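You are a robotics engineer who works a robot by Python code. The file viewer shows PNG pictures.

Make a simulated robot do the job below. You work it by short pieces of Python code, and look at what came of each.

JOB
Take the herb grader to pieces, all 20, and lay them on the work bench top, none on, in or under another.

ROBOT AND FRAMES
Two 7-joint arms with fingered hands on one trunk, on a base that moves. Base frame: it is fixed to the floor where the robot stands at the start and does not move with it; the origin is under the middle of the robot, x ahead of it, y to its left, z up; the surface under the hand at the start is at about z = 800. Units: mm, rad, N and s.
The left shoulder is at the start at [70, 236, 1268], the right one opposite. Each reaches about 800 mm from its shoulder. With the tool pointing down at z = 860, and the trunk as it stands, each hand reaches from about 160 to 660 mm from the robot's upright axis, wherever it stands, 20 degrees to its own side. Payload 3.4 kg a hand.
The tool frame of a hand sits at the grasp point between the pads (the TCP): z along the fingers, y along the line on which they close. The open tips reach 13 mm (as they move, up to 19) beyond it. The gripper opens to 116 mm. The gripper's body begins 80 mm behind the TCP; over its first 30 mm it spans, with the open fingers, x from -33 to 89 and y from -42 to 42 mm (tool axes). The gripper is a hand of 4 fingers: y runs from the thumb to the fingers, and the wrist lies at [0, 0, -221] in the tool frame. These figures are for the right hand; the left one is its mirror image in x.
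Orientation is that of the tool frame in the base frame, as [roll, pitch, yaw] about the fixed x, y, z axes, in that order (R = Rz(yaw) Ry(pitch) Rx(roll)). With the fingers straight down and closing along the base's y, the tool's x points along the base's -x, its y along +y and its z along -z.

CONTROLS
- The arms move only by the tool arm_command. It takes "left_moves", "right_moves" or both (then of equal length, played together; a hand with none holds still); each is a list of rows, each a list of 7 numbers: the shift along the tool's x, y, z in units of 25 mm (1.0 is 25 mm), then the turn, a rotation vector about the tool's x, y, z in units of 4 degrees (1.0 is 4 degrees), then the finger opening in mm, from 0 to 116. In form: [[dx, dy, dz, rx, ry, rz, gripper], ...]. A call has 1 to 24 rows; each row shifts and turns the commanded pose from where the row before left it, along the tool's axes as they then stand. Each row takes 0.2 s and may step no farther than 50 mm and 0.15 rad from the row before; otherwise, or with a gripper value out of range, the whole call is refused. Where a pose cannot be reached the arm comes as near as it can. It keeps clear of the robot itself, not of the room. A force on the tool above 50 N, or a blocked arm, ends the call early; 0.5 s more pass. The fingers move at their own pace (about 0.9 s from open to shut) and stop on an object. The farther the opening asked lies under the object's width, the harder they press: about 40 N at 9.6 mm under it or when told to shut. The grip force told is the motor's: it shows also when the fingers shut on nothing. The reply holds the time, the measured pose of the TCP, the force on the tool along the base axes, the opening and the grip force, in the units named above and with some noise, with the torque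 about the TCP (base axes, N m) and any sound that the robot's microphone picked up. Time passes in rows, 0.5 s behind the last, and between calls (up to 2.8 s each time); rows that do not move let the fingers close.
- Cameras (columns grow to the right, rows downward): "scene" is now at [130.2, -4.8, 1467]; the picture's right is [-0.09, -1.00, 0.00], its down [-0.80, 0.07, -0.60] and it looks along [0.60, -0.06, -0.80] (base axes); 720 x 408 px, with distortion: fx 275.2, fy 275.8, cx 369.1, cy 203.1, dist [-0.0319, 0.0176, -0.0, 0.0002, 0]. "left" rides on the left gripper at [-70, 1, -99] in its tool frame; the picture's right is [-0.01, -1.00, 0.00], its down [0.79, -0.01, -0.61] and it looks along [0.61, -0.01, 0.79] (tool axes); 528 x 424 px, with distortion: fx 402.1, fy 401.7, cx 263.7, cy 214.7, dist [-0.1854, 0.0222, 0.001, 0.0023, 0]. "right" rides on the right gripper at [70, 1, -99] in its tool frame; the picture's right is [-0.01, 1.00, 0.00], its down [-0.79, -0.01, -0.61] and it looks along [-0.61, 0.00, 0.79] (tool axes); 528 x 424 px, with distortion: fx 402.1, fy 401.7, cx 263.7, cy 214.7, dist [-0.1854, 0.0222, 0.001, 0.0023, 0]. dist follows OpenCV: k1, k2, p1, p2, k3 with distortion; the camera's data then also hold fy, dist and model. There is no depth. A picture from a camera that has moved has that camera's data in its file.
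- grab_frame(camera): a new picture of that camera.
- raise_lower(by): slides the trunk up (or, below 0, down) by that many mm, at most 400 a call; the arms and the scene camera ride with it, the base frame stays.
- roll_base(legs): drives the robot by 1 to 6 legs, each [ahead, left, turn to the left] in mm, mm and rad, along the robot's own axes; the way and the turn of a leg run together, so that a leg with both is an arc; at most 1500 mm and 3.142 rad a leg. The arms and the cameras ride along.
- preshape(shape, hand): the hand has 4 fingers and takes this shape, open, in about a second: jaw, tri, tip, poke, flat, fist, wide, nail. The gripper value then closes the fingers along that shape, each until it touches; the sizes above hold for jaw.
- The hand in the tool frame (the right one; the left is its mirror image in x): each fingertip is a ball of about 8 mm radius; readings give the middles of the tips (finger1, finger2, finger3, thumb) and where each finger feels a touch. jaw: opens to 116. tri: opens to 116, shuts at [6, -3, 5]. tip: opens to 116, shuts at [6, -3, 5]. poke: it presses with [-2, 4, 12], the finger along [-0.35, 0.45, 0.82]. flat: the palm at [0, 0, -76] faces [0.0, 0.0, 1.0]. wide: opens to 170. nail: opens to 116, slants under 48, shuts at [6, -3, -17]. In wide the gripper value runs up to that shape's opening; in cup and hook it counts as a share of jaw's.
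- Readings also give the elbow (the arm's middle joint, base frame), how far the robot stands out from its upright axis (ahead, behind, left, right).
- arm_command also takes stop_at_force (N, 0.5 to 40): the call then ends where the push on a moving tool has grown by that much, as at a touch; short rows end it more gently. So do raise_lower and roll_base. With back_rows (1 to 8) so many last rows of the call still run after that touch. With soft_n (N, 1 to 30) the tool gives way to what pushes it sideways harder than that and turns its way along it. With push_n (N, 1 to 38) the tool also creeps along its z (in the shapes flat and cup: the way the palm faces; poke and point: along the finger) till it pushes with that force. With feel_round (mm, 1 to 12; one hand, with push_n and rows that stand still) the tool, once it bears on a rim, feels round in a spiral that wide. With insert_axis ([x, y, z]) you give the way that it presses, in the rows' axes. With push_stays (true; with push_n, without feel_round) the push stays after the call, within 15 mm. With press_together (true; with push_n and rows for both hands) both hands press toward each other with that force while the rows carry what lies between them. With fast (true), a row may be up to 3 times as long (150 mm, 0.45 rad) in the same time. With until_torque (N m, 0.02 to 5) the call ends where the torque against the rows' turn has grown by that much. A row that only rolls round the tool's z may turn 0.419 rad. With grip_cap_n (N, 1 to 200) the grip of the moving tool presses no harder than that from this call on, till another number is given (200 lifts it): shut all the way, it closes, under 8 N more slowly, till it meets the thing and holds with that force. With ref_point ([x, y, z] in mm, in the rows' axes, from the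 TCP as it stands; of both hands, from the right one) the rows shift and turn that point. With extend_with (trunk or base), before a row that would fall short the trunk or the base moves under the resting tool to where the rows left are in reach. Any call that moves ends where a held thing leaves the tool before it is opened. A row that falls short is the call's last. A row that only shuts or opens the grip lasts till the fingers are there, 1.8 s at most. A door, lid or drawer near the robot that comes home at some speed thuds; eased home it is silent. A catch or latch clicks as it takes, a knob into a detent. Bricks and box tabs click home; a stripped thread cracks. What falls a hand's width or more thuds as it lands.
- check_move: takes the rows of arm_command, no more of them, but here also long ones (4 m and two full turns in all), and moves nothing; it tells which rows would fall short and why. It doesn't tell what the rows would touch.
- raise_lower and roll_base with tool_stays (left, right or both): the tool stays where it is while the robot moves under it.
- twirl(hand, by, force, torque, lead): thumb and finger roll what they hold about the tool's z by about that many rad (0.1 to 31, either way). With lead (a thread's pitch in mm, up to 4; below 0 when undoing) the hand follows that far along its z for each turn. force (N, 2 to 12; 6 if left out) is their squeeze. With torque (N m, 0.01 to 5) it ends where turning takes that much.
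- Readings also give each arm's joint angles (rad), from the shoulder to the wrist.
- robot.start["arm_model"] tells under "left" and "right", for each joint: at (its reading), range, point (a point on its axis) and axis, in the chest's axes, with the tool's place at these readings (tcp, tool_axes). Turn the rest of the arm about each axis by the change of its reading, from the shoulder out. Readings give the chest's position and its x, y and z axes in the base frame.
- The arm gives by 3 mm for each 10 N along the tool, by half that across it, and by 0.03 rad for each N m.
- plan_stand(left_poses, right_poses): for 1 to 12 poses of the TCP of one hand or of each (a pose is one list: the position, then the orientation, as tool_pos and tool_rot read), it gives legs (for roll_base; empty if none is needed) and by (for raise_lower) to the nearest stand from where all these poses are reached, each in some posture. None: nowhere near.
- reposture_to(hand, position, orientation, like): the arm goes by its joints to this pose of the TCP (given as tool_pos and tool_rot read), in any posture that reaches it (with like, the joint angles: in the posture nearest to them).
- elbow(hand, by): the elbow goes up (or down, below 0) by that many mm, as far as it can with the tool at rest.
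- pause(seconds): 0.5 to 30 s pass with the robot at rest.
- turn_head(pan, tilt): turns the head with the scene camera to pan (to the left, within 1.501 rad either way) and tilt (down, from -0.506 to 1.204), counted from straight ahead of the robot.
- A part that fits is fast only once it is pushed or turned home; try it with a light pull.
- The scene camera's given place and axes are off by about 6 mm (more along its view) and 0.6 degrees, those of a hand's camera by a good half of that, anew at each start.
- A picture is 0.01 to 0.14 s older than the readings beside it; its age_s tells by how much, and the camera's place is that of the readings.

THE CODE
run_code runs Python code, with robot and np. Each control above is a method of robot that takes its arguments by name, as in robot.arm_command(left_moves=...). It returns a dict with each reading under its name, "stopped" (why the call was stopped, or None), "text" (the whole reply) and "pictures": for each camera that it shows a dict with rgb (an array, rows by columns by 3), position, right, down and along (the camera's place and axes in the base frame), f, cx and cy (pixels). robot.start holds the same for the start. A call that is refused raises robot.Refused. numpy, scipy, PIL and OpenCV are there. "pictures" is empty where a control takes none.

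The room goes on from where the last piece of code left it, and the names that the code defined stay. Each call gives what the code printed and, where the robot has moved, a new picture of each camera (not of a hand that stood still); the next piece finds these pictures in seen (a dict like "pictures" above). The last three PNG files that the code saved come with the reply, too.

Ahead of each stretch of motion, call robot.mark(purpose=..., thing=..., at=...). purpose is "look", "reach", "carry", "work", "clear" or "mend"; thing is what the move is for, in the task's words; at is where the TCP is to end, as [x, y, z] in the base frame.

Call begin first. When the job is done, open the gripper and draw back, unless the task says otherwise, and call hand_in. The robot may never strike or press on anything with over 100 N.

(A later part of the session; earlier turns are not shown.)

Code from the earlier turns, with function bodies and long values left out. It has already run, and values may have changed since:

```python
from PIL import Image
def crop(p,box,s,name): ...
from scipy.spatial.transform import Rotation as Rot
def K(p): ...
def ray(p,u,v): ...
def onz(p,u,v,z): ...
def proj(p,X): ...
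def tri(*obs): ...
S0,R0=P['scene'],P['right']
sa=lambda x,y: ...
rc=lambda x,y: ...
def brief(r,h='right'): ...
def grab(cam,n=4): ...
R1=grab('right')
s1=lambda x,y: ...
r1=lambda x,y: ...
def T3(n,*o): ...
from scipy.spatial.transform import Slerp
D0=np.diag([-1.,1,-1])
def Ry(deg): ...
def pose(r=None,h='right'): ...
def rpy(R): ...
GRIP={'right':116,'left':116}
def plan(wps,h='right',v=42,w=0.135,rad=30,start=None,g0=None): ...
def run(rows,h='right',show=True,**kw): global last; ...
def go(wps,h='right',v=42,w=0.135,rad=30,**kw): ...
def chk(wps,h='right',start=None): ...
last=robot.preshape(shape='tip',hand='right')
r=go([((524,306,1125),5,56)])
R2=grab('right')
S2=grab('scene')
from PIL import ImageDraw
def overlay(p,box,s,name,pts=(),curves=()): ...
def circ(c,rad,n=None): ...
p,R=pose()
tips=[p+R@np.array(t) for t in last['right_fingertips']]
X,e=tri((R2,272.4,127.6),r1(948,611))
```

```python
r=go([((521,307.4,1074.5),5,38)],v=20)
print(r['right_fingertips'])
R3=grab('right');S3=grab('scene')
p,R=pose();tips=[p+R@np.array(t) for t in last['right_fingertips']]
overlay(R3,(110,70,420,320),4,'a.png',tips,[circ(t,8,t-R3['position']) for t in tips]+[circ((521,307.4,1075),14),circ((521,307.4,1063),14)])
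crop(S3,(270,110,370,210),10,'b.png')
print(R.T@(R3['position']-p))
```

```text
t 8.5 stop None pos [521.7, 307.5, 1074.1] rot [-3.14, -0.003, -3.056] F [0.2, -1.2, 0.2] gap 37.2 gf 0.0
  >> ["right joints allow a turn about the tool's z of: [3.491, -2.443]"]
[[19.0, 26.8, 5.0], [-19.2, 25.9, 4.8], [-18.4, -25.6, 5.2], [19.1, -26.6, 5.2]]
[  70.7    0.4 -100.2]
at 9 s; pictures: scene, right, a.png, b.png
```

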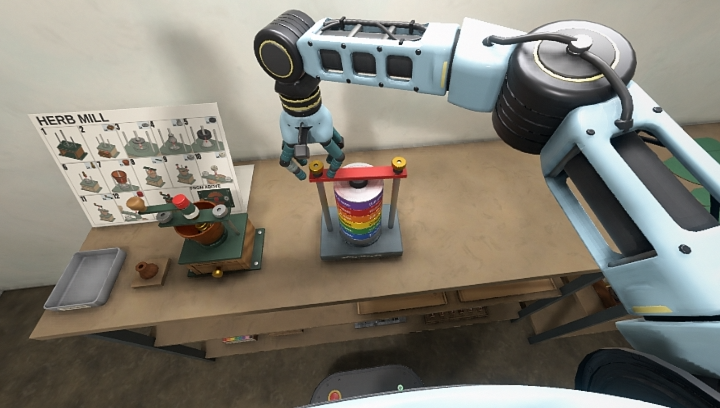

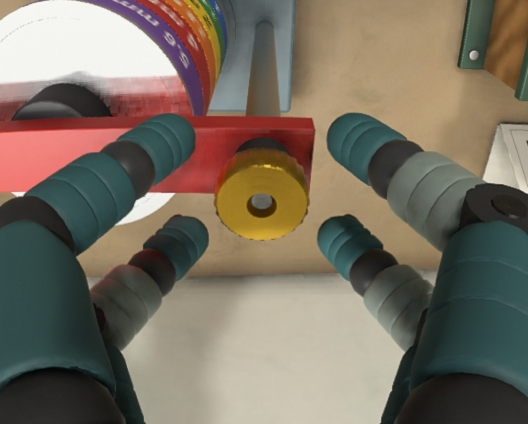

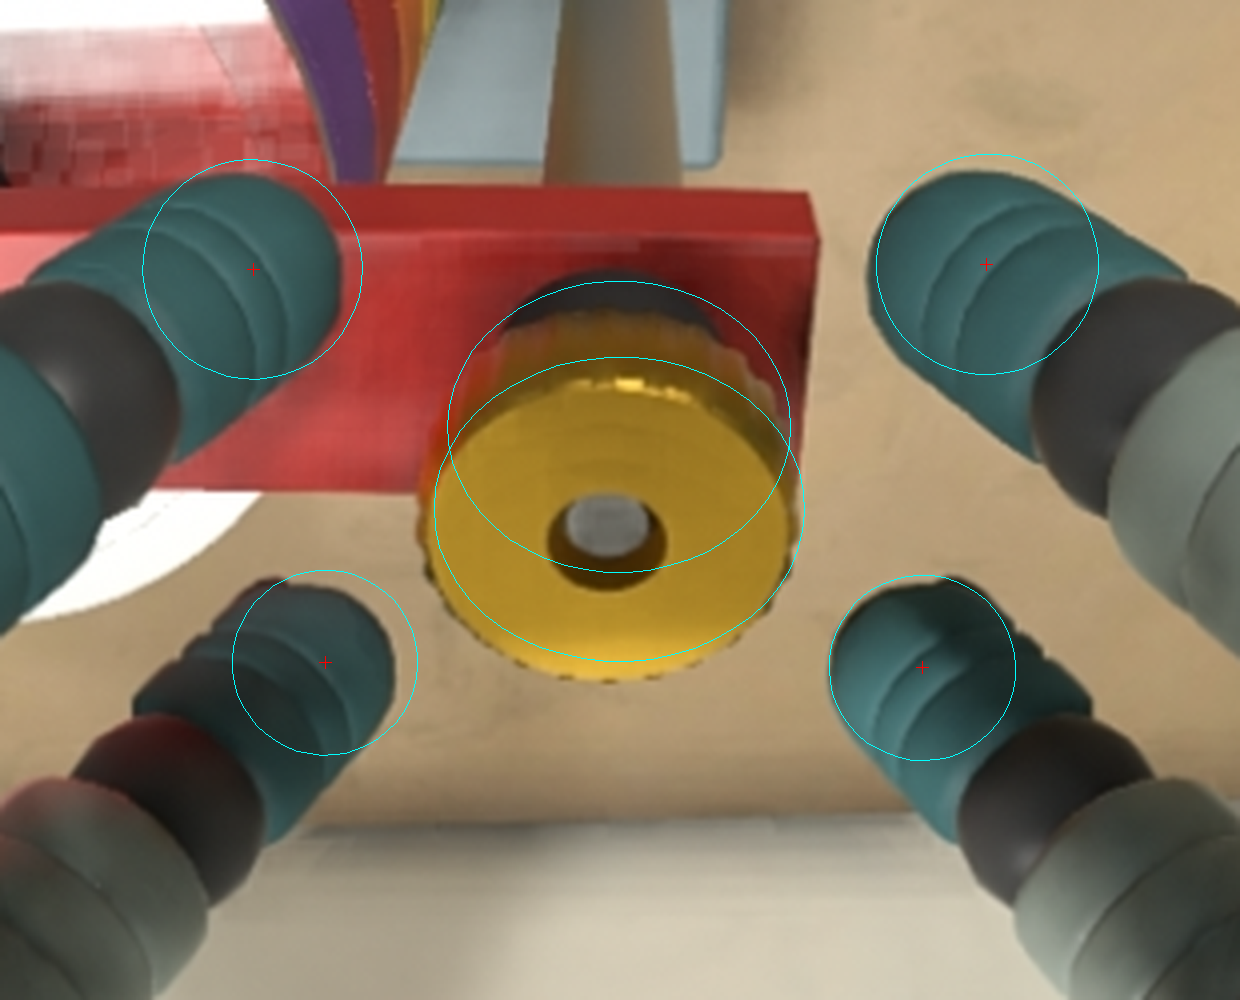

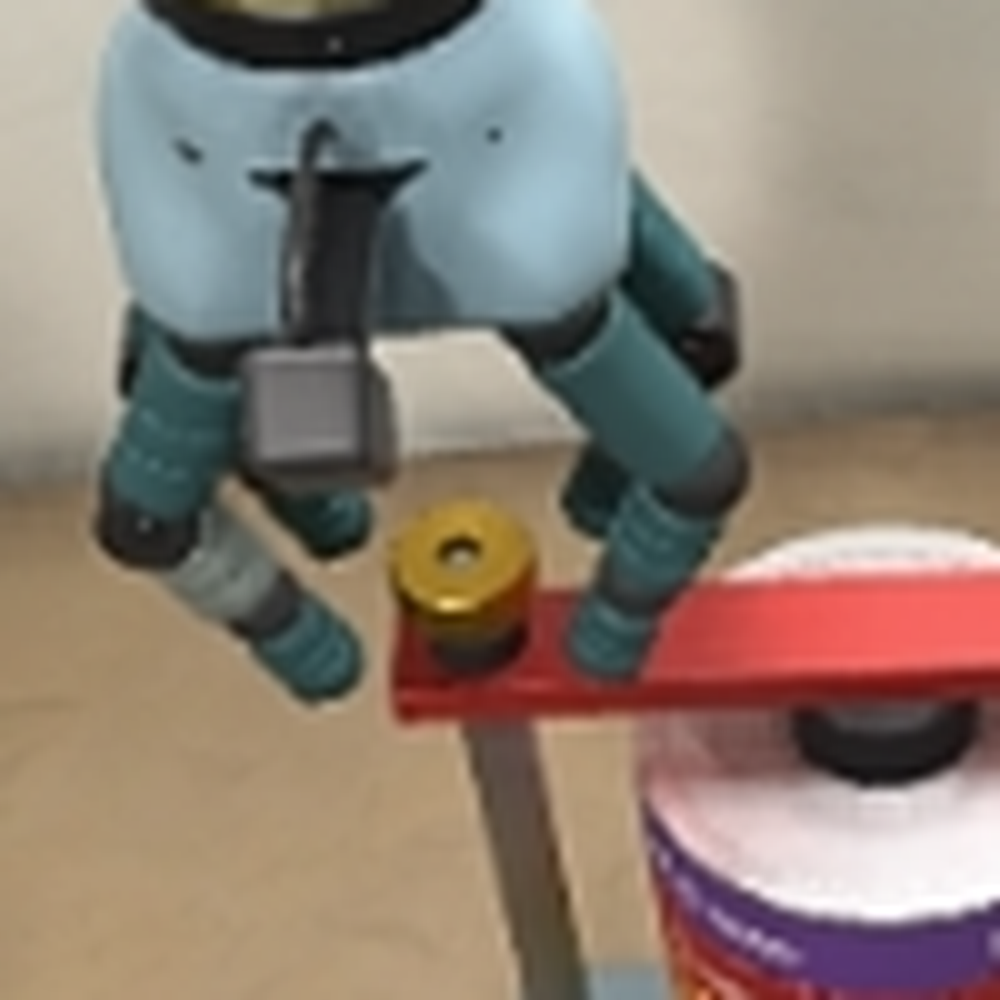

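```python
robot.mark(purpose='work',thing='left nut',at=[521,307,1078])
r=robot.twirl(hand='right',by=-6.3,lead=-2,force=6);last=r
print('\n'.join(l for l in r['text'].split('\n') if not l.startswith('left_')))
R4=grab('right');S4=grab('scene')
overlay(R4,(110,70,420,320),4,'a.png',[],[circ((521,307.4,1075),14),circ((521,307.4,1063),14)])
crop(S4,(270,110,370,210),10,'b.png')
```

```text
clock: 38.7
right_tool_pos: [519.4, 306.2, 1077.1]
right_tool_rot: [-3.14, -0.008, 2.177]
right_wrist_force: [1.0, -2.2, -0.1]
right_mean force: [1.1, -1.67, 0.26]
right_moment: [0.02, 0.05, 0.01]
right_finger_gap: 0.2
right_grip_force: 6.1
right_shape: tip
right_fingertips: [[19.6, 6.5, 4.6], [-19.1, 2.4, 2.9], [-18.6, -2.5, 2.6], [18.8, -5.9, 4.1]]
right_touch: [-, [-13.2, 2.5, 3.9], [-13.1, -1.9, 3.2], -]
right_joint angles: [1.41, -0.037, -1.215, 1.134, 1.269, -1.82, 0.625]
right_elbow: [394.5, 33.3, 1232.4]
trunk travel left (down, up): [-772.0, 168.0]
robot x, y, heading: [30.4, 189.9, 0.127]
stands out: [555.0, 263.0, 529.0, 294.0]
chest position: [34.1, 191.2, 1265.2]
chest axes: [[0.9919, 0.1266, -0.0024], [-0.1266, 0.9919, -0.0011], [0.0023, 0.0014, 1.0]]
head pan, tilt: [-0.12, 0.951]
fingers rolled: -5.236
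strokes: 3
stopped: the grip shut on nothing
at 39 s; pictures: scene, right, a.png, b.png
```

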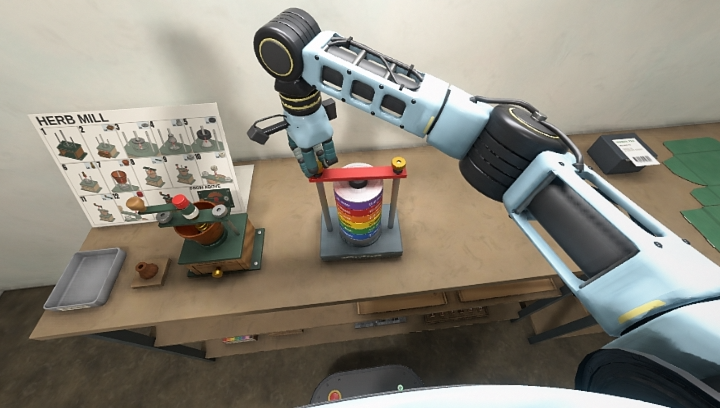

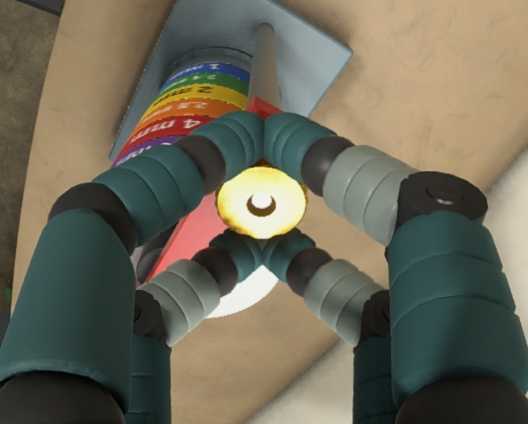

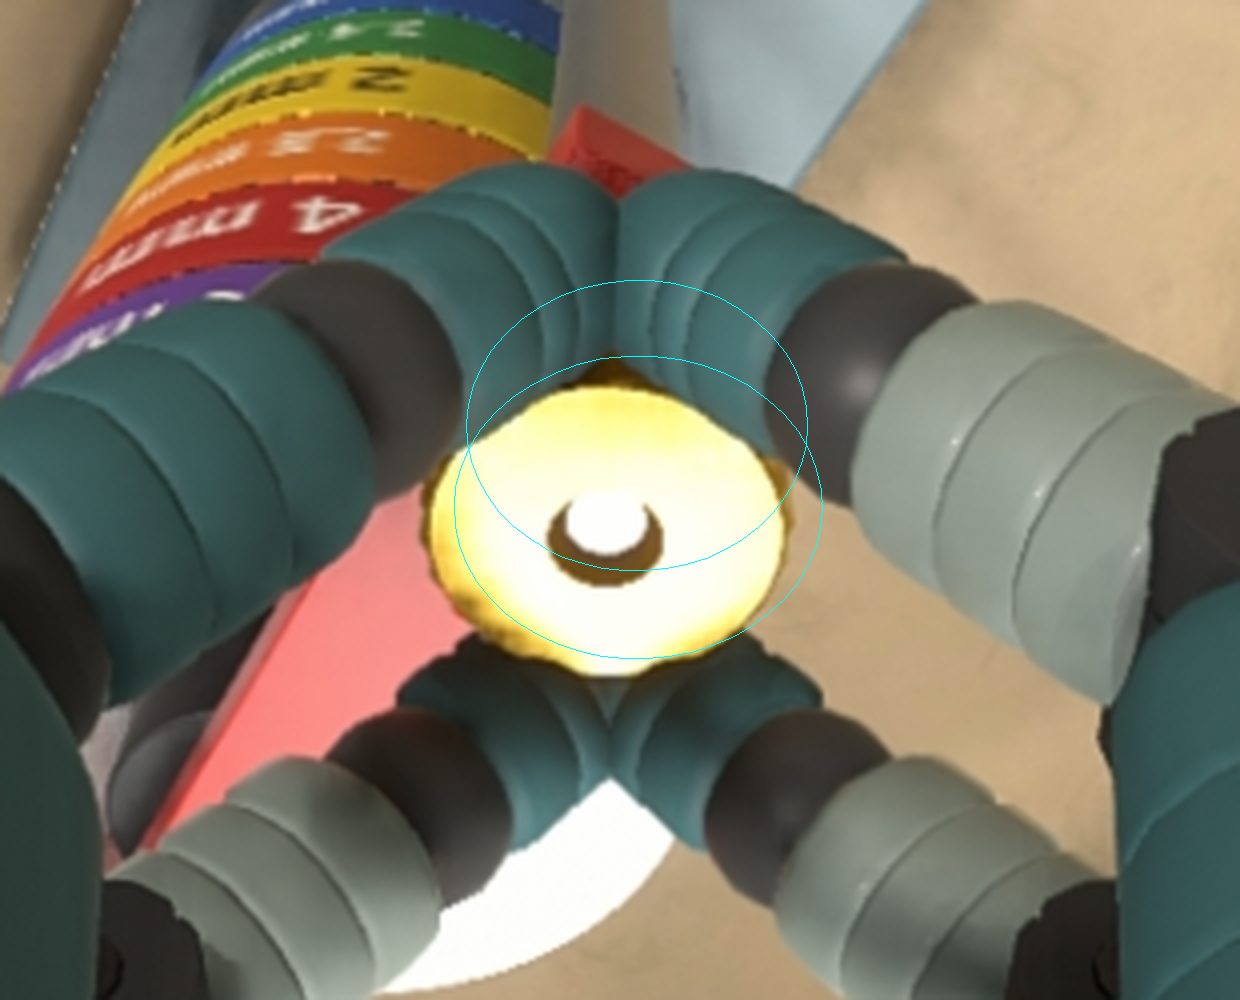

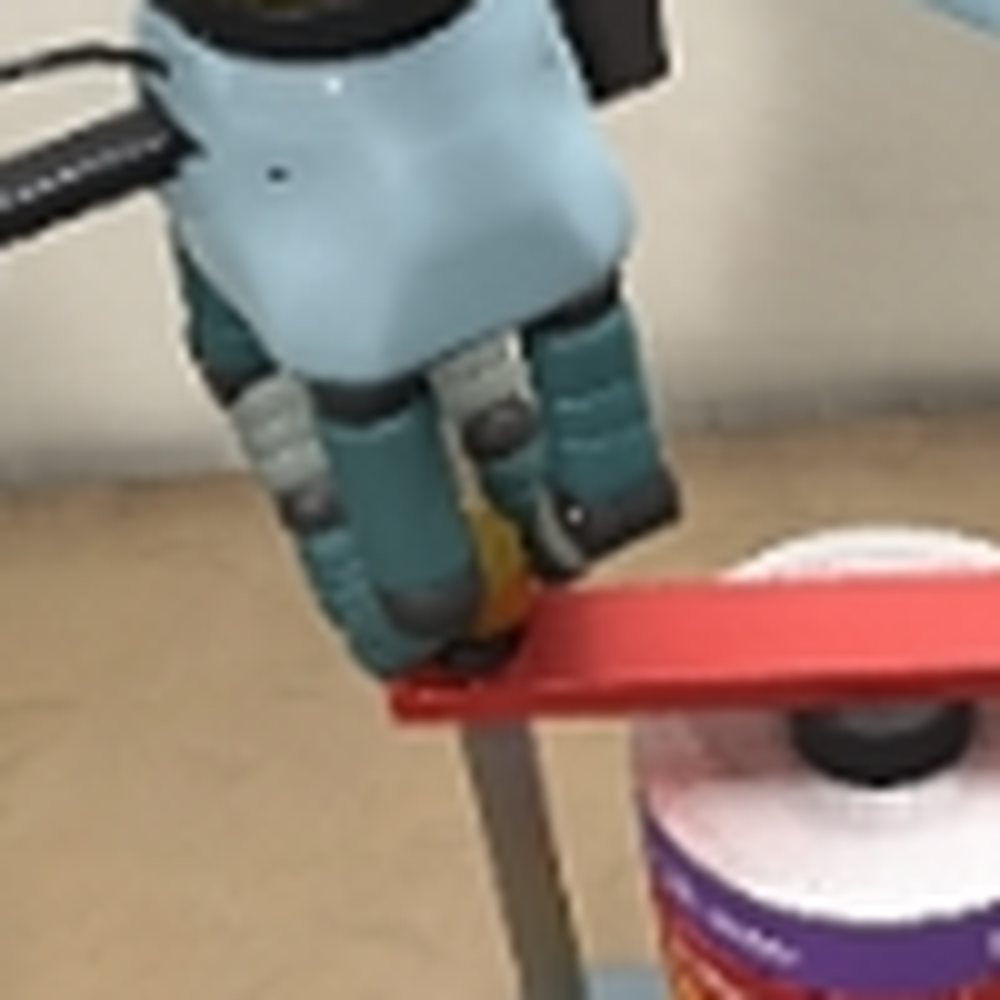

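```python
crop(R2,(200,0,528,170),3.6,'a.png');crop(R3,(200,0,528,170),3.6,'b.png');crop(R1,(360,0,528,120),7,'c.png')
```

```text
at 39 s; pictures: a.png, b.png, c.png
```

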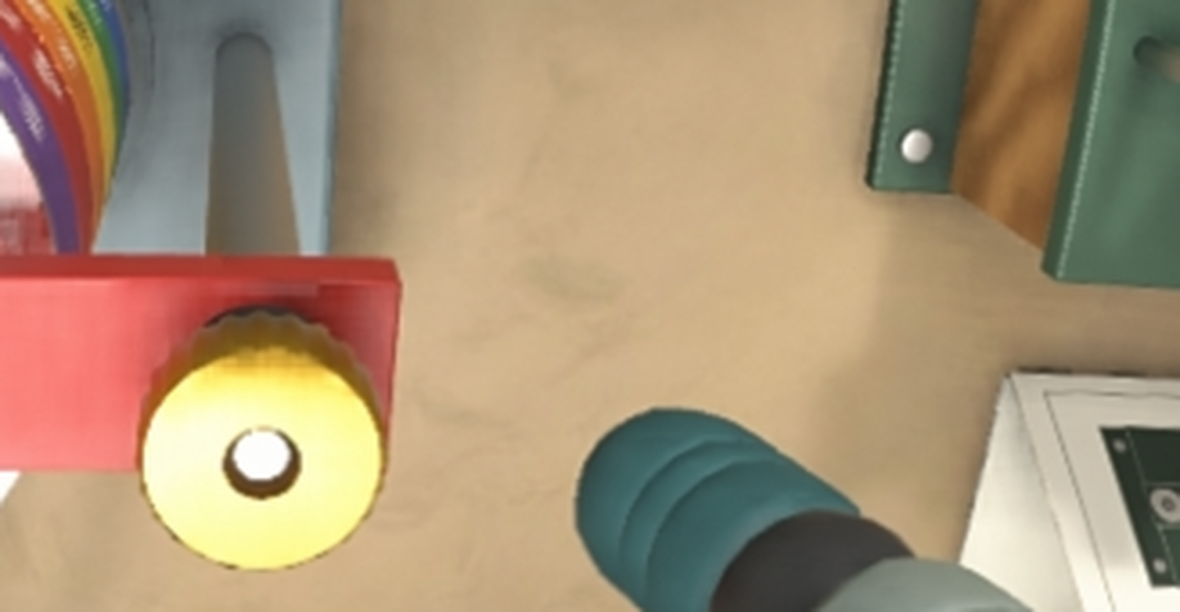

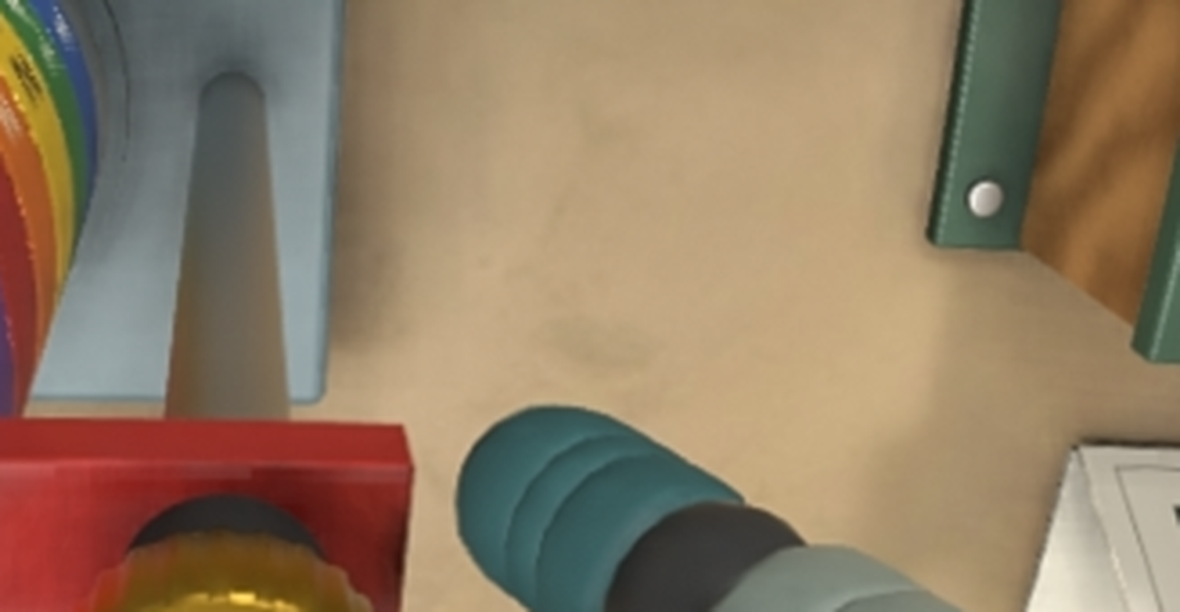

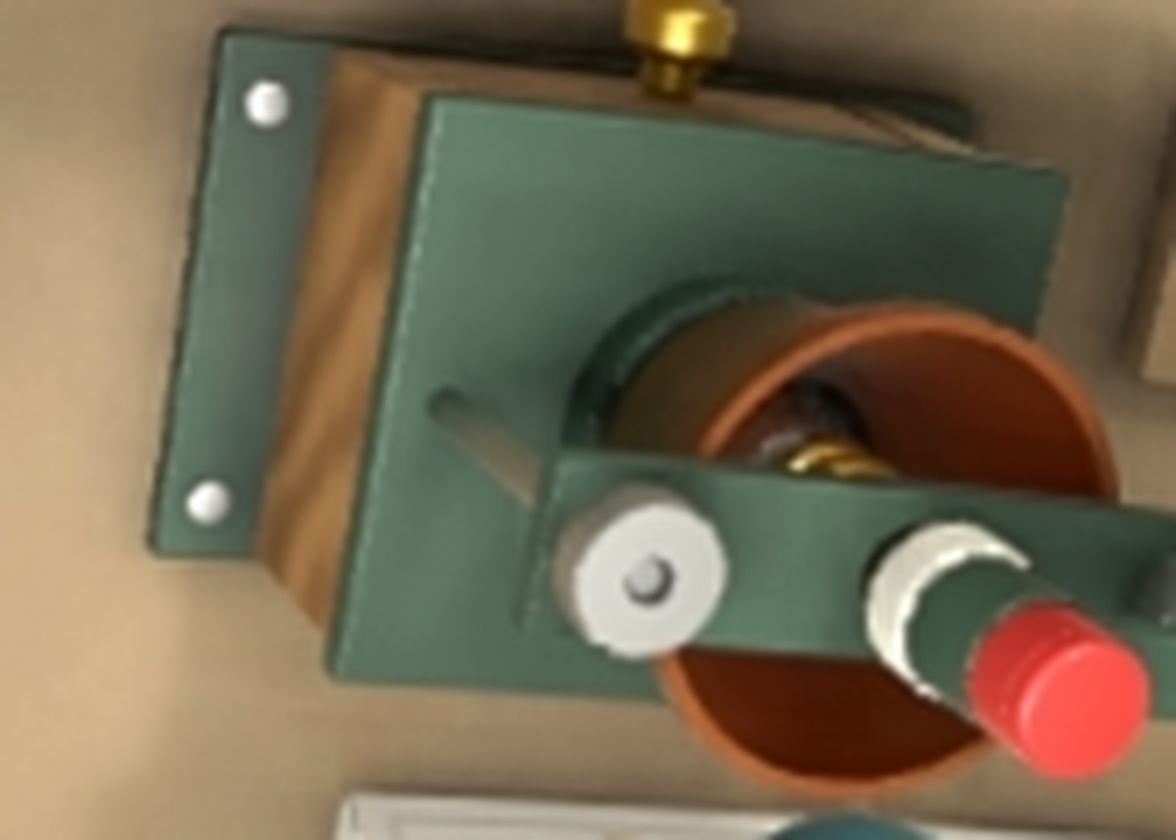

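```python
from scipy.optimize import least_squares
def zz(p,x0,y0,s): return lambda x,y:(p,x0+x/s-.5,y0+y/s-.5)
r1c=zz(R1,360,0,7);r2=zz(R2,200,0,3.6);r3=zz(R3,200,0,3.6);r3b=zz(R3,110,70,4);r4b=zz(R4,110,70,4);sb=zz(S0,0,100,5)
s3=zz(S3,270,110,10)
OBS={'nutL':[sa(198,275),s1(171,171),r1(948,611),r2(262,462),r3b(607,541),r4b(606,538),s3(461,551)],
'nutR':[sa(697,214),rc(352,748),s1(831,141),r1(135,580)],
'screwB':[r1c(208,502),r2(917,146),r3(985,199),sb(850,736)],
'screwF':[r1c(267,104),sb(814,892)],
'plate':[r1c(330,672),r2(1047,270),r3(1137,348),sb(754,648)],
'barFL':[sa(178,355),rc(1112,625),s1(115,280),r1(1036,508),r2(401,281),r3(413,466)],
'barFR':[sa(773,283),rc(252,645),s1(897,243),r1(93,478)],
'baseFR':[sa(908,733),rc(110,122),s1(862,852),r1(323,10)],
'baseFL':[sa(404,805),rc(803,126),s1(204,890),r1(1045,30)],
'baseBL':[r3(325,400),r4b(967,-68)],
'baseBR':[sa(893,467),rc(115,595)],
}
OBS['baseBL'][1]=(R4,352,52)
def corr(p,c):
    q=dict(p);M=np.stack([p['right'],p['down'],p['along']],1);M2=M@Rot.from_rotvec(c[3:6]).as_matrix()
    q['position']=np.array(p['position'])+M@c[:3]+(c[6:9] if len(c)>6 else 0);q['right'],q['down'],q['along']=M2.T;return q
def bundle(OBS,extra=None):
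    views=[];
    for o in OBS.values():
        for p,_,_ in o:
            if not any(p is v for v in views):views.append(p)
    names=list(OBS);X0=np.array([tri(*OBS[n])[0] for n in names]);nv=len(views)
    def res(x):
        ch,cs=x[:6],x[6:12];dv=x[12:12+6*nv].reshape(-1,6);X=x[12+6*nv:].reshape(-1,3);out=[ch[:3]/2.5,ch[3:]/.006,cs[:3]/5,cs[3:]/.01,dv[:,:3].ravel()/1.,dv[:,3:].ravel()/.0025]
        V=[corr(v,(ch if v['rgb'].shape[1]==528 else cs)+dv[i]) for i,v in enumerate(views)]
        for n,Xi in zip(names,X):
            for p,u,v in OBS[n]:
                i=[k for k,w in enumerate(views) if w is p][0];out.append((proj(V[i],Xi)[0]-[u,v])/.7)
        if extra: out.append(extra(dict(zip(names,X))))
        return np.concatenate(out)
    s=least_squares(res,np.r_[np.zeros(12+6*nv),X0.ravel()],loss='soft_l1',x_scale='jac')
    x=s.x;print('cost',s.cost,'hand',x[:3],np.degrees(x[3:6]).round(2).tolist(),'scene',x[6:9],np.degrees(x[9:12]).round(2).tolist())
    PT=dict(zip(names,x[12+6*nv:].reshape(-1,3)))
    for n in names:print(n,PT[n])
    return x[:6],x[6:12],PT
ex=lambda X:np.array([(X['nutL'][2]-X['nutR'][2])/.3,(X['barFL'][2]-X['barFR'][2])/.3,(X['baseFL'][2]-X['baseFR'][2])/.3,(X['baseBL'][2]-X['baseFR'][2])/.3,(X['baseBR'][2]-X['baseFR'][2])/.3,(X['screwB'][2]-X['screwF'][2])/.3,(X['nutL'][0]-519.2)/1,(X['nutL'][1]-306.7)/1])
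CH,CS,PT=bundle(OBS,ex)
```

```text
cost 11.325679839753086 hand [ 0.4 -1.2  0. ] [0.1, 0.03, -0.27] scene [-6.1  0.4 -6.1] [-0.33, 0.35, 0.24]
nutL [ 519.3  306.8 1076.8]
nutR [ 528.8  146.3 1076.8]
screwB [522.1 503.1 807.9]
screwF [432.5 492.1 807.9]
plate [535.3 514.4 877.3]
barFL [ 505.5  323.  1051.3]
barFR [ 518.3  128.5 1051.3]
baseFR [456.8 117.7 828.8]
baseFL [444.  326.  828.8]
baseBL [589.9 335.6 828.8]
baseBR [604.2 127.1 828.8]
at 39 s; pictures: none, as the robot has not moved
```

```python
_grab=grab
def grab(cam,n=4):
    p=_grab(cam,n); return corr(p,CH) if cam=='right' else corr(p,CS) if cam=='scene' else p
def yaw(r=None,h='right'):
    R=pose(r,h)[1]; return np.degrees(np.arctan2(-R[1,0],-R[0,0]))
def tcp(X,psi,off=(19,0,5)): return np.array(X,float)-(Ry(psi) if np.isscalar(psi) else psi)@np.array(off,float)
def hold(g,n=1): return [[0,0,0,0,0,0,g] for _ in range(n)]
def fing(r=None,h='right'):
    r=r or last; print('  tips',r[h+'_fingertips'],'touch',r.get(h+'_touch'),'M',r[h+'_moment'],'meanF',r.get(h+'_mean force'))
robot.mark(purpose='mend',thing='left nut',at=tcp((519.3,306.8,1071),-55).tolist())
GRIP['right']=42
rows=hold(42,2)+plan([(tcp((519.3,306.8,1071),-55),-55,42)],v=10)+hold(42,1)
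r=run(rows)
r=run(hold(0,1)+hold(0,2),grip_cap_n=14);fing()
R5=grab('right');crop(R5,(130,60,400,290),4,'a.png')
```

```text
t 41.0 stop None pos [531.9, 293.8, 1074.7] rot [-3.14, 0.005, 2.178] F [0.9, 0.5, 0.2] gap 42.2 gf 0.1
  >> ["right joints allow a turn about the tool's z of: [2.443, -3.491]"]
t 42.8 stop None pos [531.7, 293.8, 1074.6] rot [-3.138, 0.007, 2.177] F [0.1, 0.4, 0.3] gap 17.7 gf 2.2
  >> ["right joints allow a turn about the tool's z of: [2.443, -3.491]"]
  tips [[20.0, 22.6, 4.4], [-19.4, 6.2, 4.8], [-18.9, -9.1, 4.1], [17.2, -21.2, 4.3]] touch [None, None, None, [19.0, -12.1, 4.5]] M [0.01, 0.01, -0.03] meanF [-0.1, -0.37, 0.0]
at 43 s; pictures: scene, right, a.png
```

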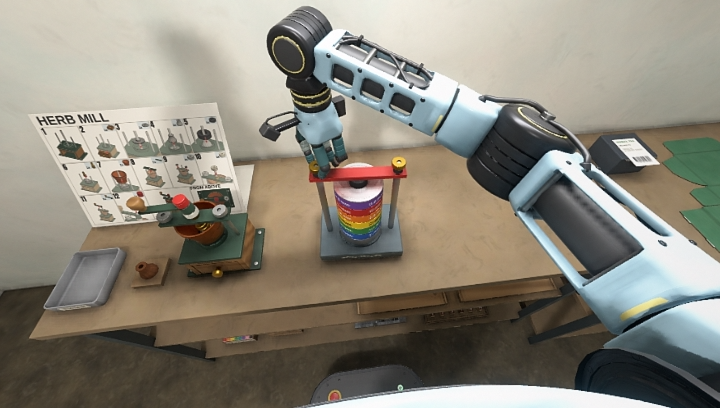

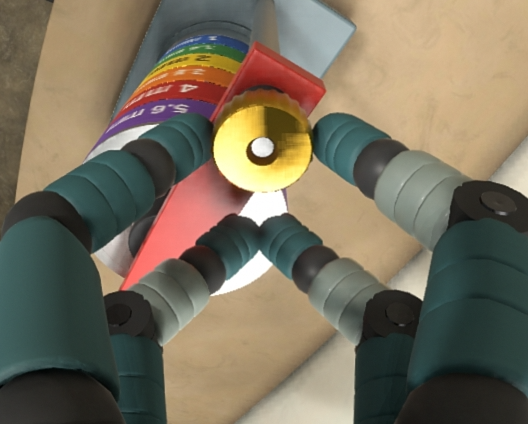

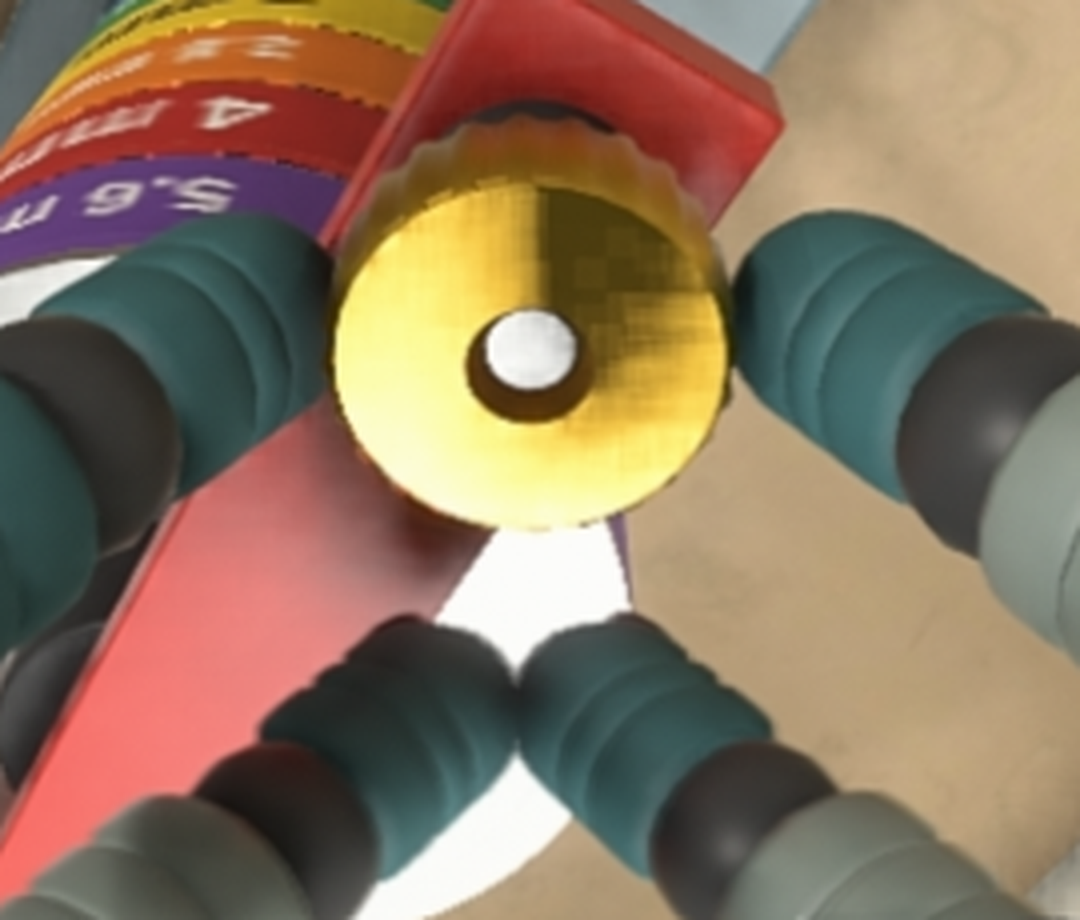

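```python
def tool_of(X,r=None):
    p,R=pose(r);return R.T@(np.array(X)-p)
X=onz(R5,262,150.7,1076.8);print(X,tool_of(X))
last=robot.pause(seconds=0.5);brief(last);fing()
```

```text
[ 519.   307.6 1076.8] [18.6 -2.6 -2.3]
t 43.5 stop None pos [530.9, 290.0, 1073.4] rot [-3.138, 0.007, 2.177] F [0.1, -0.2, 0.1] gap 16.4 gf 7.7
  tips [[19.2, 18.5, 3.4], [-18.8, 3.5, 2.2], [-18.9, -7.0, 3.1], [17.4, -18.1, 4.5]] touch [[20.0, 14.6, 4.2], None, None, [19.7, -13.3, 4.0]] M [-0.01, -0.01, 0.01] meanF [-0.3, -1.61, 0.04]
at 44 s; pictures: scene
```

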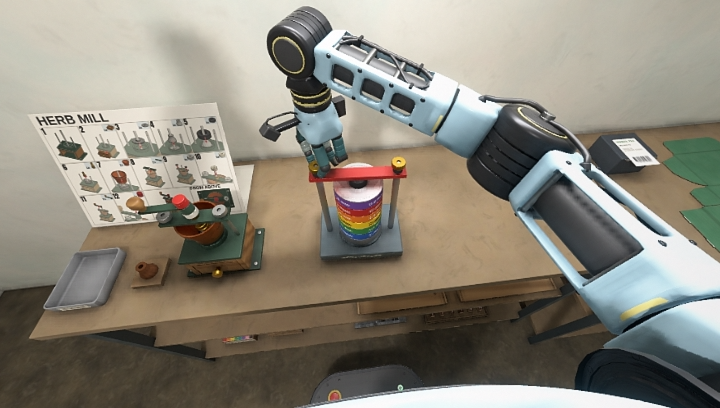

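```python
CMD={'right':(tcp((519.3,306.8,1069.7),-55.2,(19.8,.6,5)),Ry(-55.2)),'left':pose(last,'left')}
def step(p,R,row,ref=None):
    Q=R@Rot.from_rotvec(np.array(row[3:6])*np.radians(4)).as_matrix();p=p+R@(np.array(row[:3])*25)
    if ref is not None: p=p+R@ref-Q@ref
    return p,Q
_plan=plan
def plan(wps,h='right',v=42,w=0.135,rad=30,start=None,g0=None): return _plan(wps,h,v,w,rad,start or CMD[h],g0)
def run(rows,h='right',show=True,**kw):
    global last
    for i in range(0,len(rows),24):
        ch=rows[i:i+24]
        r=robot.arm_command(**{h+'_moves':ch},**kw); last=r; GRIP[h]=ch[-1][6]
        p,R=CMD[h];ref=np.array(kw['ref_point'],float) if 'ref_point' in kw else None
        for row in ch: p,R=step(p,R,row,ref)
        pm,Rm=pose(r,h);e=pm-p;er=Rot.from_matrix(R.T@Rm).as_rotvec()
        if r['stopped'] or 'push_n' in kw or 'soft_n' in kw or np.linalg.norm(e)>7: 
            print('  CMD reset; diff',e);CMD[h]=(pm,Rm)
        else: CMD[h]=(p+.15*e,R@Rot.from_rotvec(.2*er).as_matrix())
        if show: print('t',r['clock'],'stop',r['stopped'],'pos',pm,'err',e,'yaw %.1f'%yaw(r,h),'F',r[h+'_wrist_force'],'gap',r[h+'_finger_gap'],'gf',r[h+'_grip_force'],'elb',r[h+'_elbow'])
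        ex=[l for l in r['text'].split('\n') if not any(l.startswith(k) for k in ('clock','left_','right_','trunk','robot x','stands','chest','head'))]
        if ex: print('  >>',ex)
        if r['stopped']: break
    return r
def turnrows(deg,g,pitch=0,w=0.148):
    a=np.radians(deg);n=int(np.ceil(abs(a)/w+.9));wt=np.r_[.55,np.ones(n-2),.55];wt=wt/wt.sum()
    return [[0,0,-pitch*a*k/(2*np.pi)/25,0,0,-np.degrees(a*k)/4,g] for k in wt]
robot.mark(purpose='work',thing='left nut',at=tcp((519.3,306.8,1071),130).tolist())
r=run(turnrows(185,0,2.0),ref_point=[19.8,.6,5],grip_cap_n=14);fing()
R6=grab('right');crop(R6,(130,60,400,290),4,'a.png')
```

```text
t 49.0 stop None pos [ 507.7  324.  1075.2] err [ 0.6  1.6 -0.5] yaw 130.0 F [-0.1, -3.4, 0.6] gap 14.7 gf 14.3 elb [394.0, 44.0, 1255.0]
  >> ["right joints allow a turn about the tool's z of: [5.585, -0.349]"]
  tips [[19.2, 18.5, 3.4], [-19.2, 4.6, 4.3], [-19.1, -5.9, 4.3], [19.6, -17.1, 4.0]] touch [[19.4, 14.3, 4.0], None, None, [17.6, -12.5, 4.3]] M [-0.05, 0.0, -0.09] meanF None
at 49 s; pictures: scene, right, a.png
```

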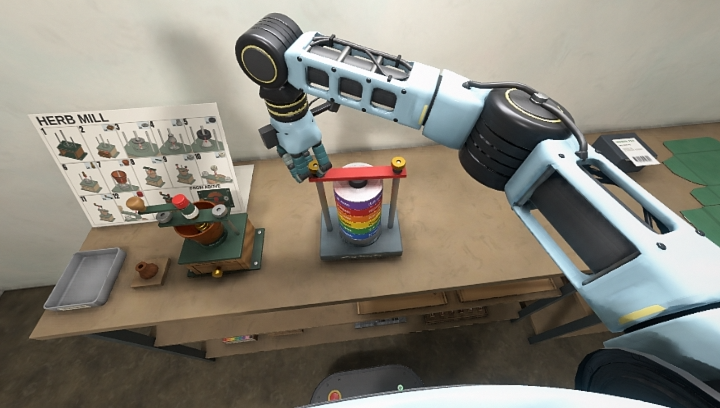

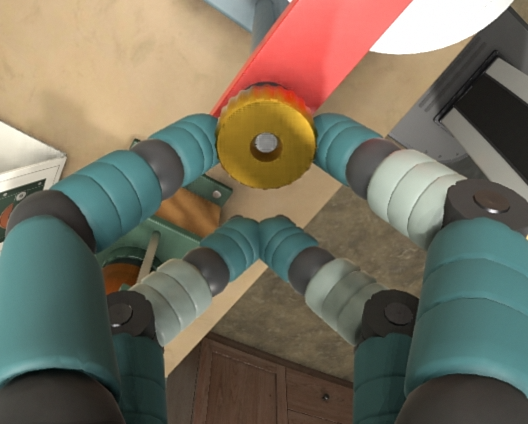

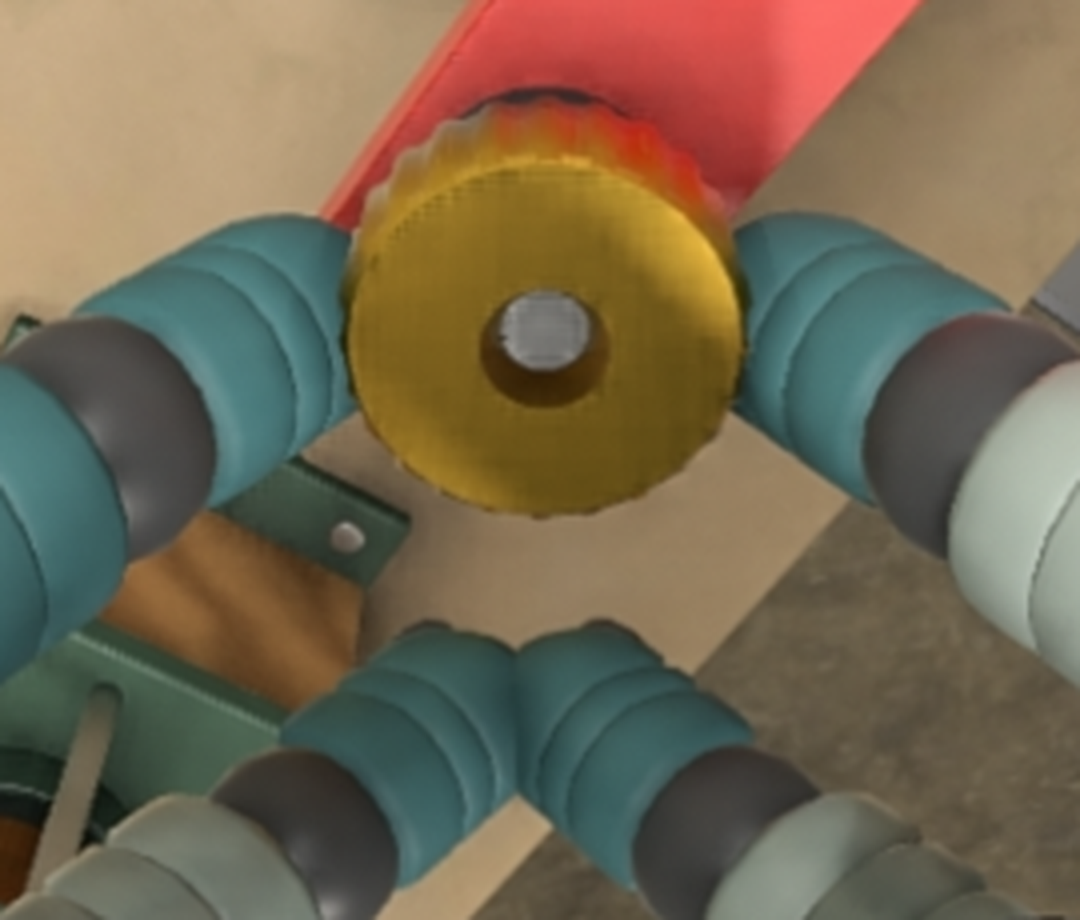

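```python
REF=[19.6,.6,5]
def cyaw(h='right'):
    R=CMD[h][1]; return np.degrees(np.arctan2(-R[1,0],-R[0,0]))
def rollrows(deg,g,dz=0,w=0.3):
    a=np.radians(deg);n=int(np.ceil(abs(a)/w+1.0));wt=np.r_[.5,np.ones(n-2),.5];wt=wt/wt.sum()
    return [[0,0,-dz*k/25,0,0,-np.degrees(a*k)/4,g] for k in wt]
def rewind(deg=-300,dz=0):
    return run(hold(40,2)+rollrows(deg,40,dz,w=.36),ref_point=REF,fast=True)
def stroke(deg=300,dz=3,g=16):
    r=run(hold(g,2)+rollrows(deg,g,dz,w=.3)+hold(g,2),ref_point=REF,fast=True,grip_cap_n=16);fing();return r
r=rewind(-300)
r=stroke()
R7=grab('right');crop(R7,(130,60,400,290),4,'a.png')
```

```text
t 54.0 stop None pos [ 499.   305.6 1076.1] err [-0.9  1.2  0.4] yaw -170.5 F [0.2, 0.8, 0.2] gap 41.6 gf 0.1 elb [392.8, 26.9, 1223.3]
  >> ["right joints allow a turn about the tool's z of: [0.349, -5.585]"]
t 59.2 stop None pos [ 508.   324.2 1077.5] err [ 0.9  1.4 -1.2] yaw 129.8 F [-2.9, -4.4, -3.4] gap 20.9 gf 16.1 elb [392.2, 43.5, 1258.5]
  >> ["right joints allow a turn about the tool's z of: [5.585, -0.349]"]
  tips [[19.1, 19.0, 5.3], [-19.2, 6.5, -0.1], [-19.0, -5.7, -0.6], [18.9, -17.0, 2.7]] touch [[19.1, 14.0, 5.0], None, None, [18.2, -12.3, 2.8]] M [0.0, 0.07, -0.12] meanF [-2.27, -3.7, -2.88]
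at 59 s; pictures: scene, right, a.png
```

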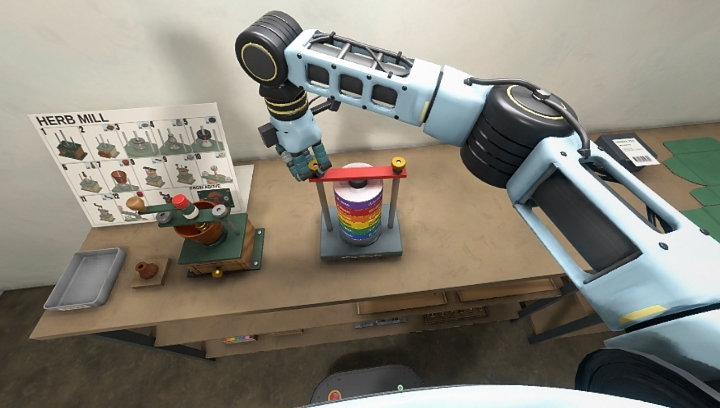

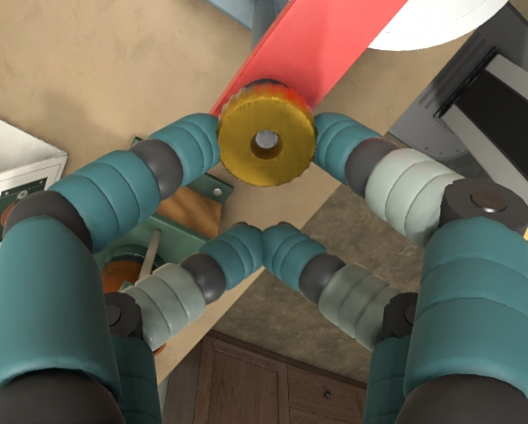

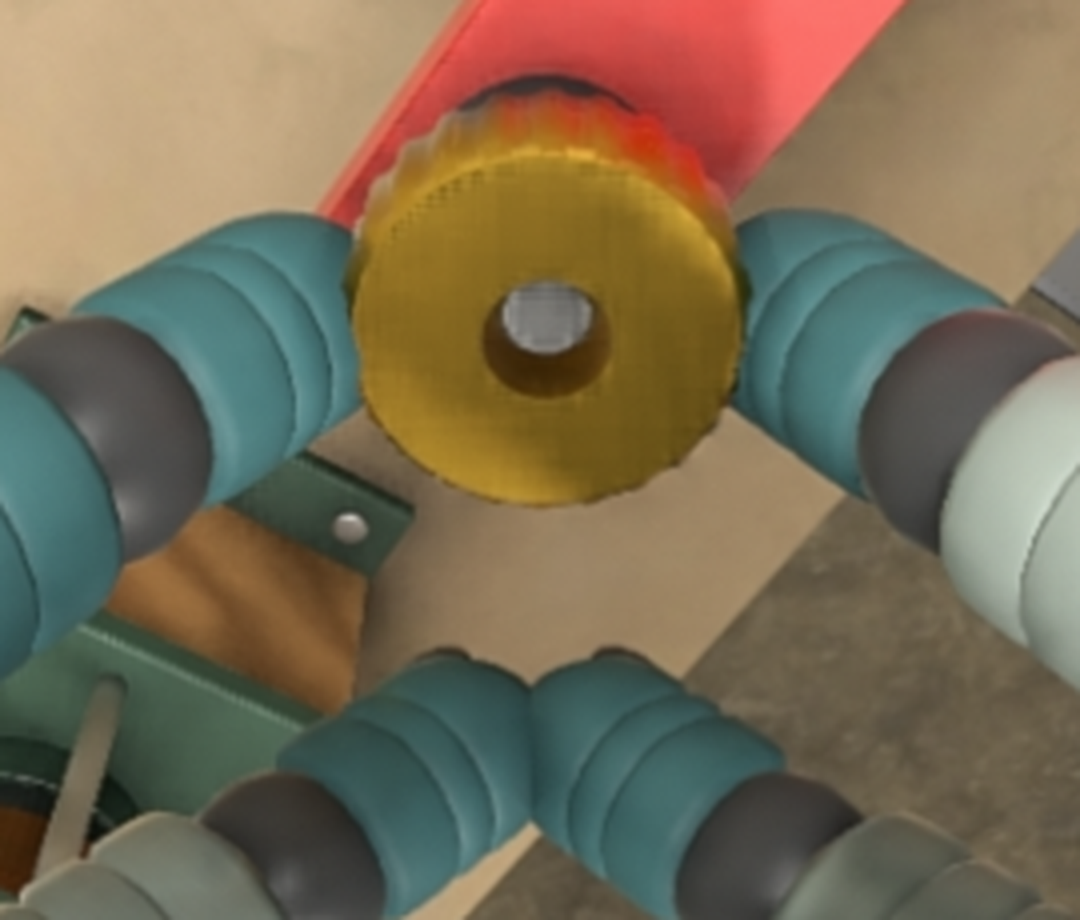

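```python
REF=[19.4,0,5]
def rewind(deg=-300,dz=-2.1,dy=0):
    pre=hold(40,2);pre[1][1]=dy/25
    return run(pre+rollrows(deg,40,dz,w=.36),ref_point=REF,fast=True,show=False)
def cycles(n,dy=0,net=.9):
    ims=[]
    for i in range(n):
        r=rewind(-300,net-3,dy if i==0 else 0)
        if r['stopped']:print(r['stopped']);break
        r=stroke();ims.append(grab('right',2)['rgb'][70:210,190:340])
        if r['stopped'] or r['right_mean force'][2]>-1.3: print('free?');break
    im=Image.fromarray(np.hstack(ims));im.resize((im.width*3,im.height*3),Image.LANCZOS).save('a.png')
cycles(3,dy=.6)
```

```text
>> ["right joints allow a turn about the tool's z of: [0.349, -5.585]"]
t 70.4 stop None pos [ 507.   324.8 1079.9] err [0.3 2.  0.2] yaw 129.9 F [1.1, -2.2, -3.8] gap 19.9 gf 16.3 elb [393.7, 43.3, 1263.9]
  >> ["right joints allow a turn about the tool's z of: [5.585, -0.349]"]
  tips [[18.7, 19.4, 5.4], [-18.5, 5.5, 0.1], [-18.9, -6.4, -0.9], [18.2, -18.6, 3.6]] touch [[18.3, 13.4, 5.0], None, None, [17.9, -12.9, 4.2]] M [0.01, 0.05, 0.01] meanF [-0.16, -2.77, -3.4]
  >> ["right joints allow a turn about the tool's z of: [0.349, -5.585]"]
t 81.2 stop None pos [ 507.   324.  1081.6] err [0.2 1.1 0.8] yaw 129.9 F [0.7, -4.1, -3.8] gap 20.5 gf 15.9 elb [395.2, 43.0, 1269.4]
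  >> ["right joints allow a turn about the tool's z of: [5.585, -0.349]"]
  tips [[19.0, 17.7, 4.6], [-18.7, 4.9, 0.1], [-19.2, -6.4, -0.1], [18.8, -18.2, 3.4]] touch [[18.6, 13.0, 3.3], None, None, [18.1, -13.2, 4.1]] M [0.06, 0.05, -0.08] meanF [-0.05, -3.75, -3.39]
  >> ["right joints allow a turn about the tool's z of: [0.349, -5.585]"]
t 92.0 stop None pos [ 506.6  322.8 1083.4] err [-0.2 -0.4  1. ] yaw 130.1 F [-0.3, -2.9, -2.6] gap 21.0 gf 16.2 elb [397.4, 39.7, 1268.2]
  >> ["right joints allow a turn about the tool's z of: [5.585, -0.349]"]
  tips [[20.0, 17.1, 4.4], [-19.3, 5.3, 0.4], [-17.9, -5.8, -0.2], [19.6, -18.8, 3.9]] touch [[19.2, 13.5, 3.7], None, None, [19.6, -13.1, 3.9]] M [0.04, 0.05, -0.07] meanF [-0.52, -3.1, -2.72]
at 92 s; pictures: scene, right, a.png
```

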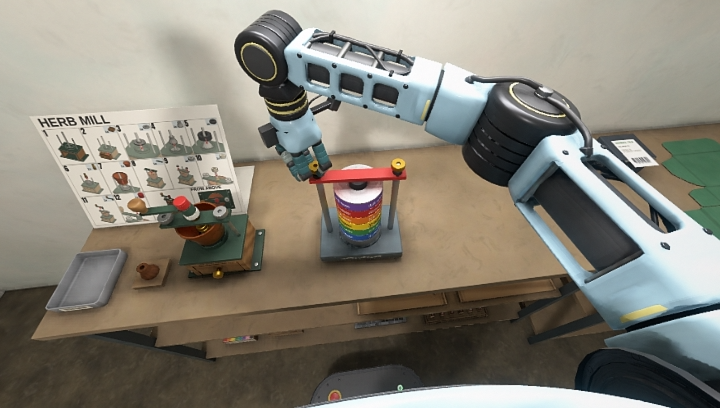

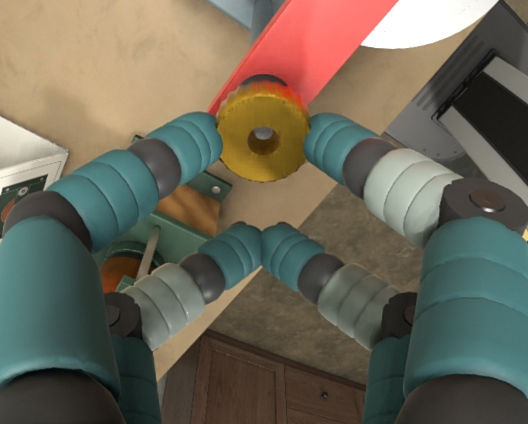

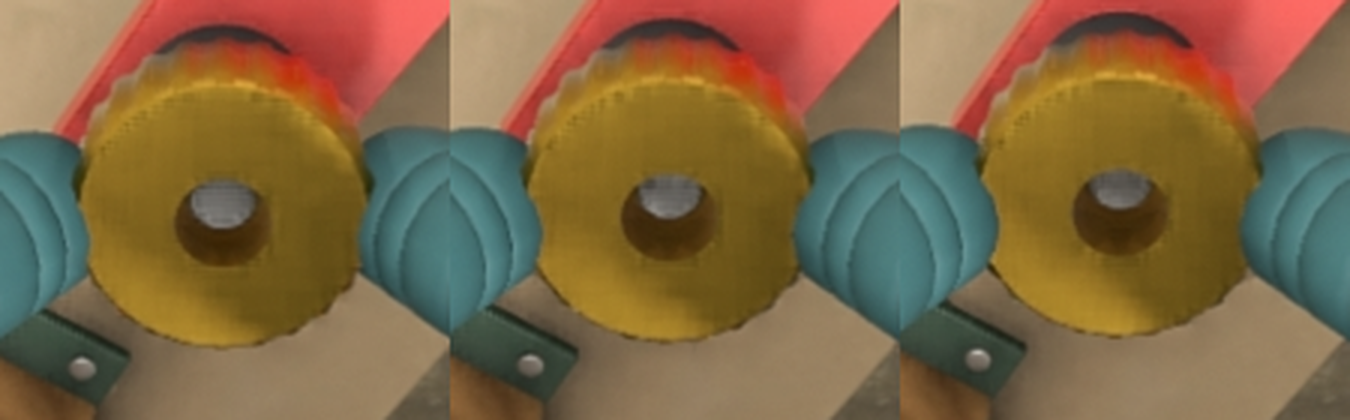

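```python
def holev(p):
    # centre of the nut's top in the picture: dark bore
    a=p['rgb'][110:185,235:295].astype(float);return a
def cycles(n,nets,ref=None):
    ims=[]
    for i in range(n):
        r=rewind(-300,nets[min(i,len(nets)-1)]-3)
        if r['stopped']:print(r['stopped']);break
        r=stroke();ims.append(grab('right',2)['rgb'][70:210,190:340])
        if r['stopped'] or r['right_mean force'][2]>-1.3: print('free?');break
    im=Image.fromarray(np.hstack(ims));im.resize((im.width*3,im.height*3),Image.LANCZOS).save('a.png')
cycles(3,[-1.5,.5])
```

```text
>> ["right joints allow a turn about the tool's z of: [0.349, -5.585]"]
t 103.0 stop None pos [ 506.8  323.3 1083.6] err [ 0.  -0.   2.4] yaw 130.2 F [-0.2, -2.3, -0.6] gap 20.2 gf 15.5 elb [394.0, 43.0, 1267.5]
  >> ["right joints allow a turn about the tool's z of: [5.585, -0.349]"]
  tips [[19.0, 18.1, 3.7], [-19.6, 4.9, -0.4], [-18.8, -6.9, -0.2], [18.7, -18.0, 4.4]] touch [[18.9, 13.5, 4.1], None, None, [19.1, -13.2, 3.8]] M [0.01, -0.01, -0.05] meanF [-0.92, -2.22, -0.55]
free?
at 103 s; pictures: scene, a.png
```

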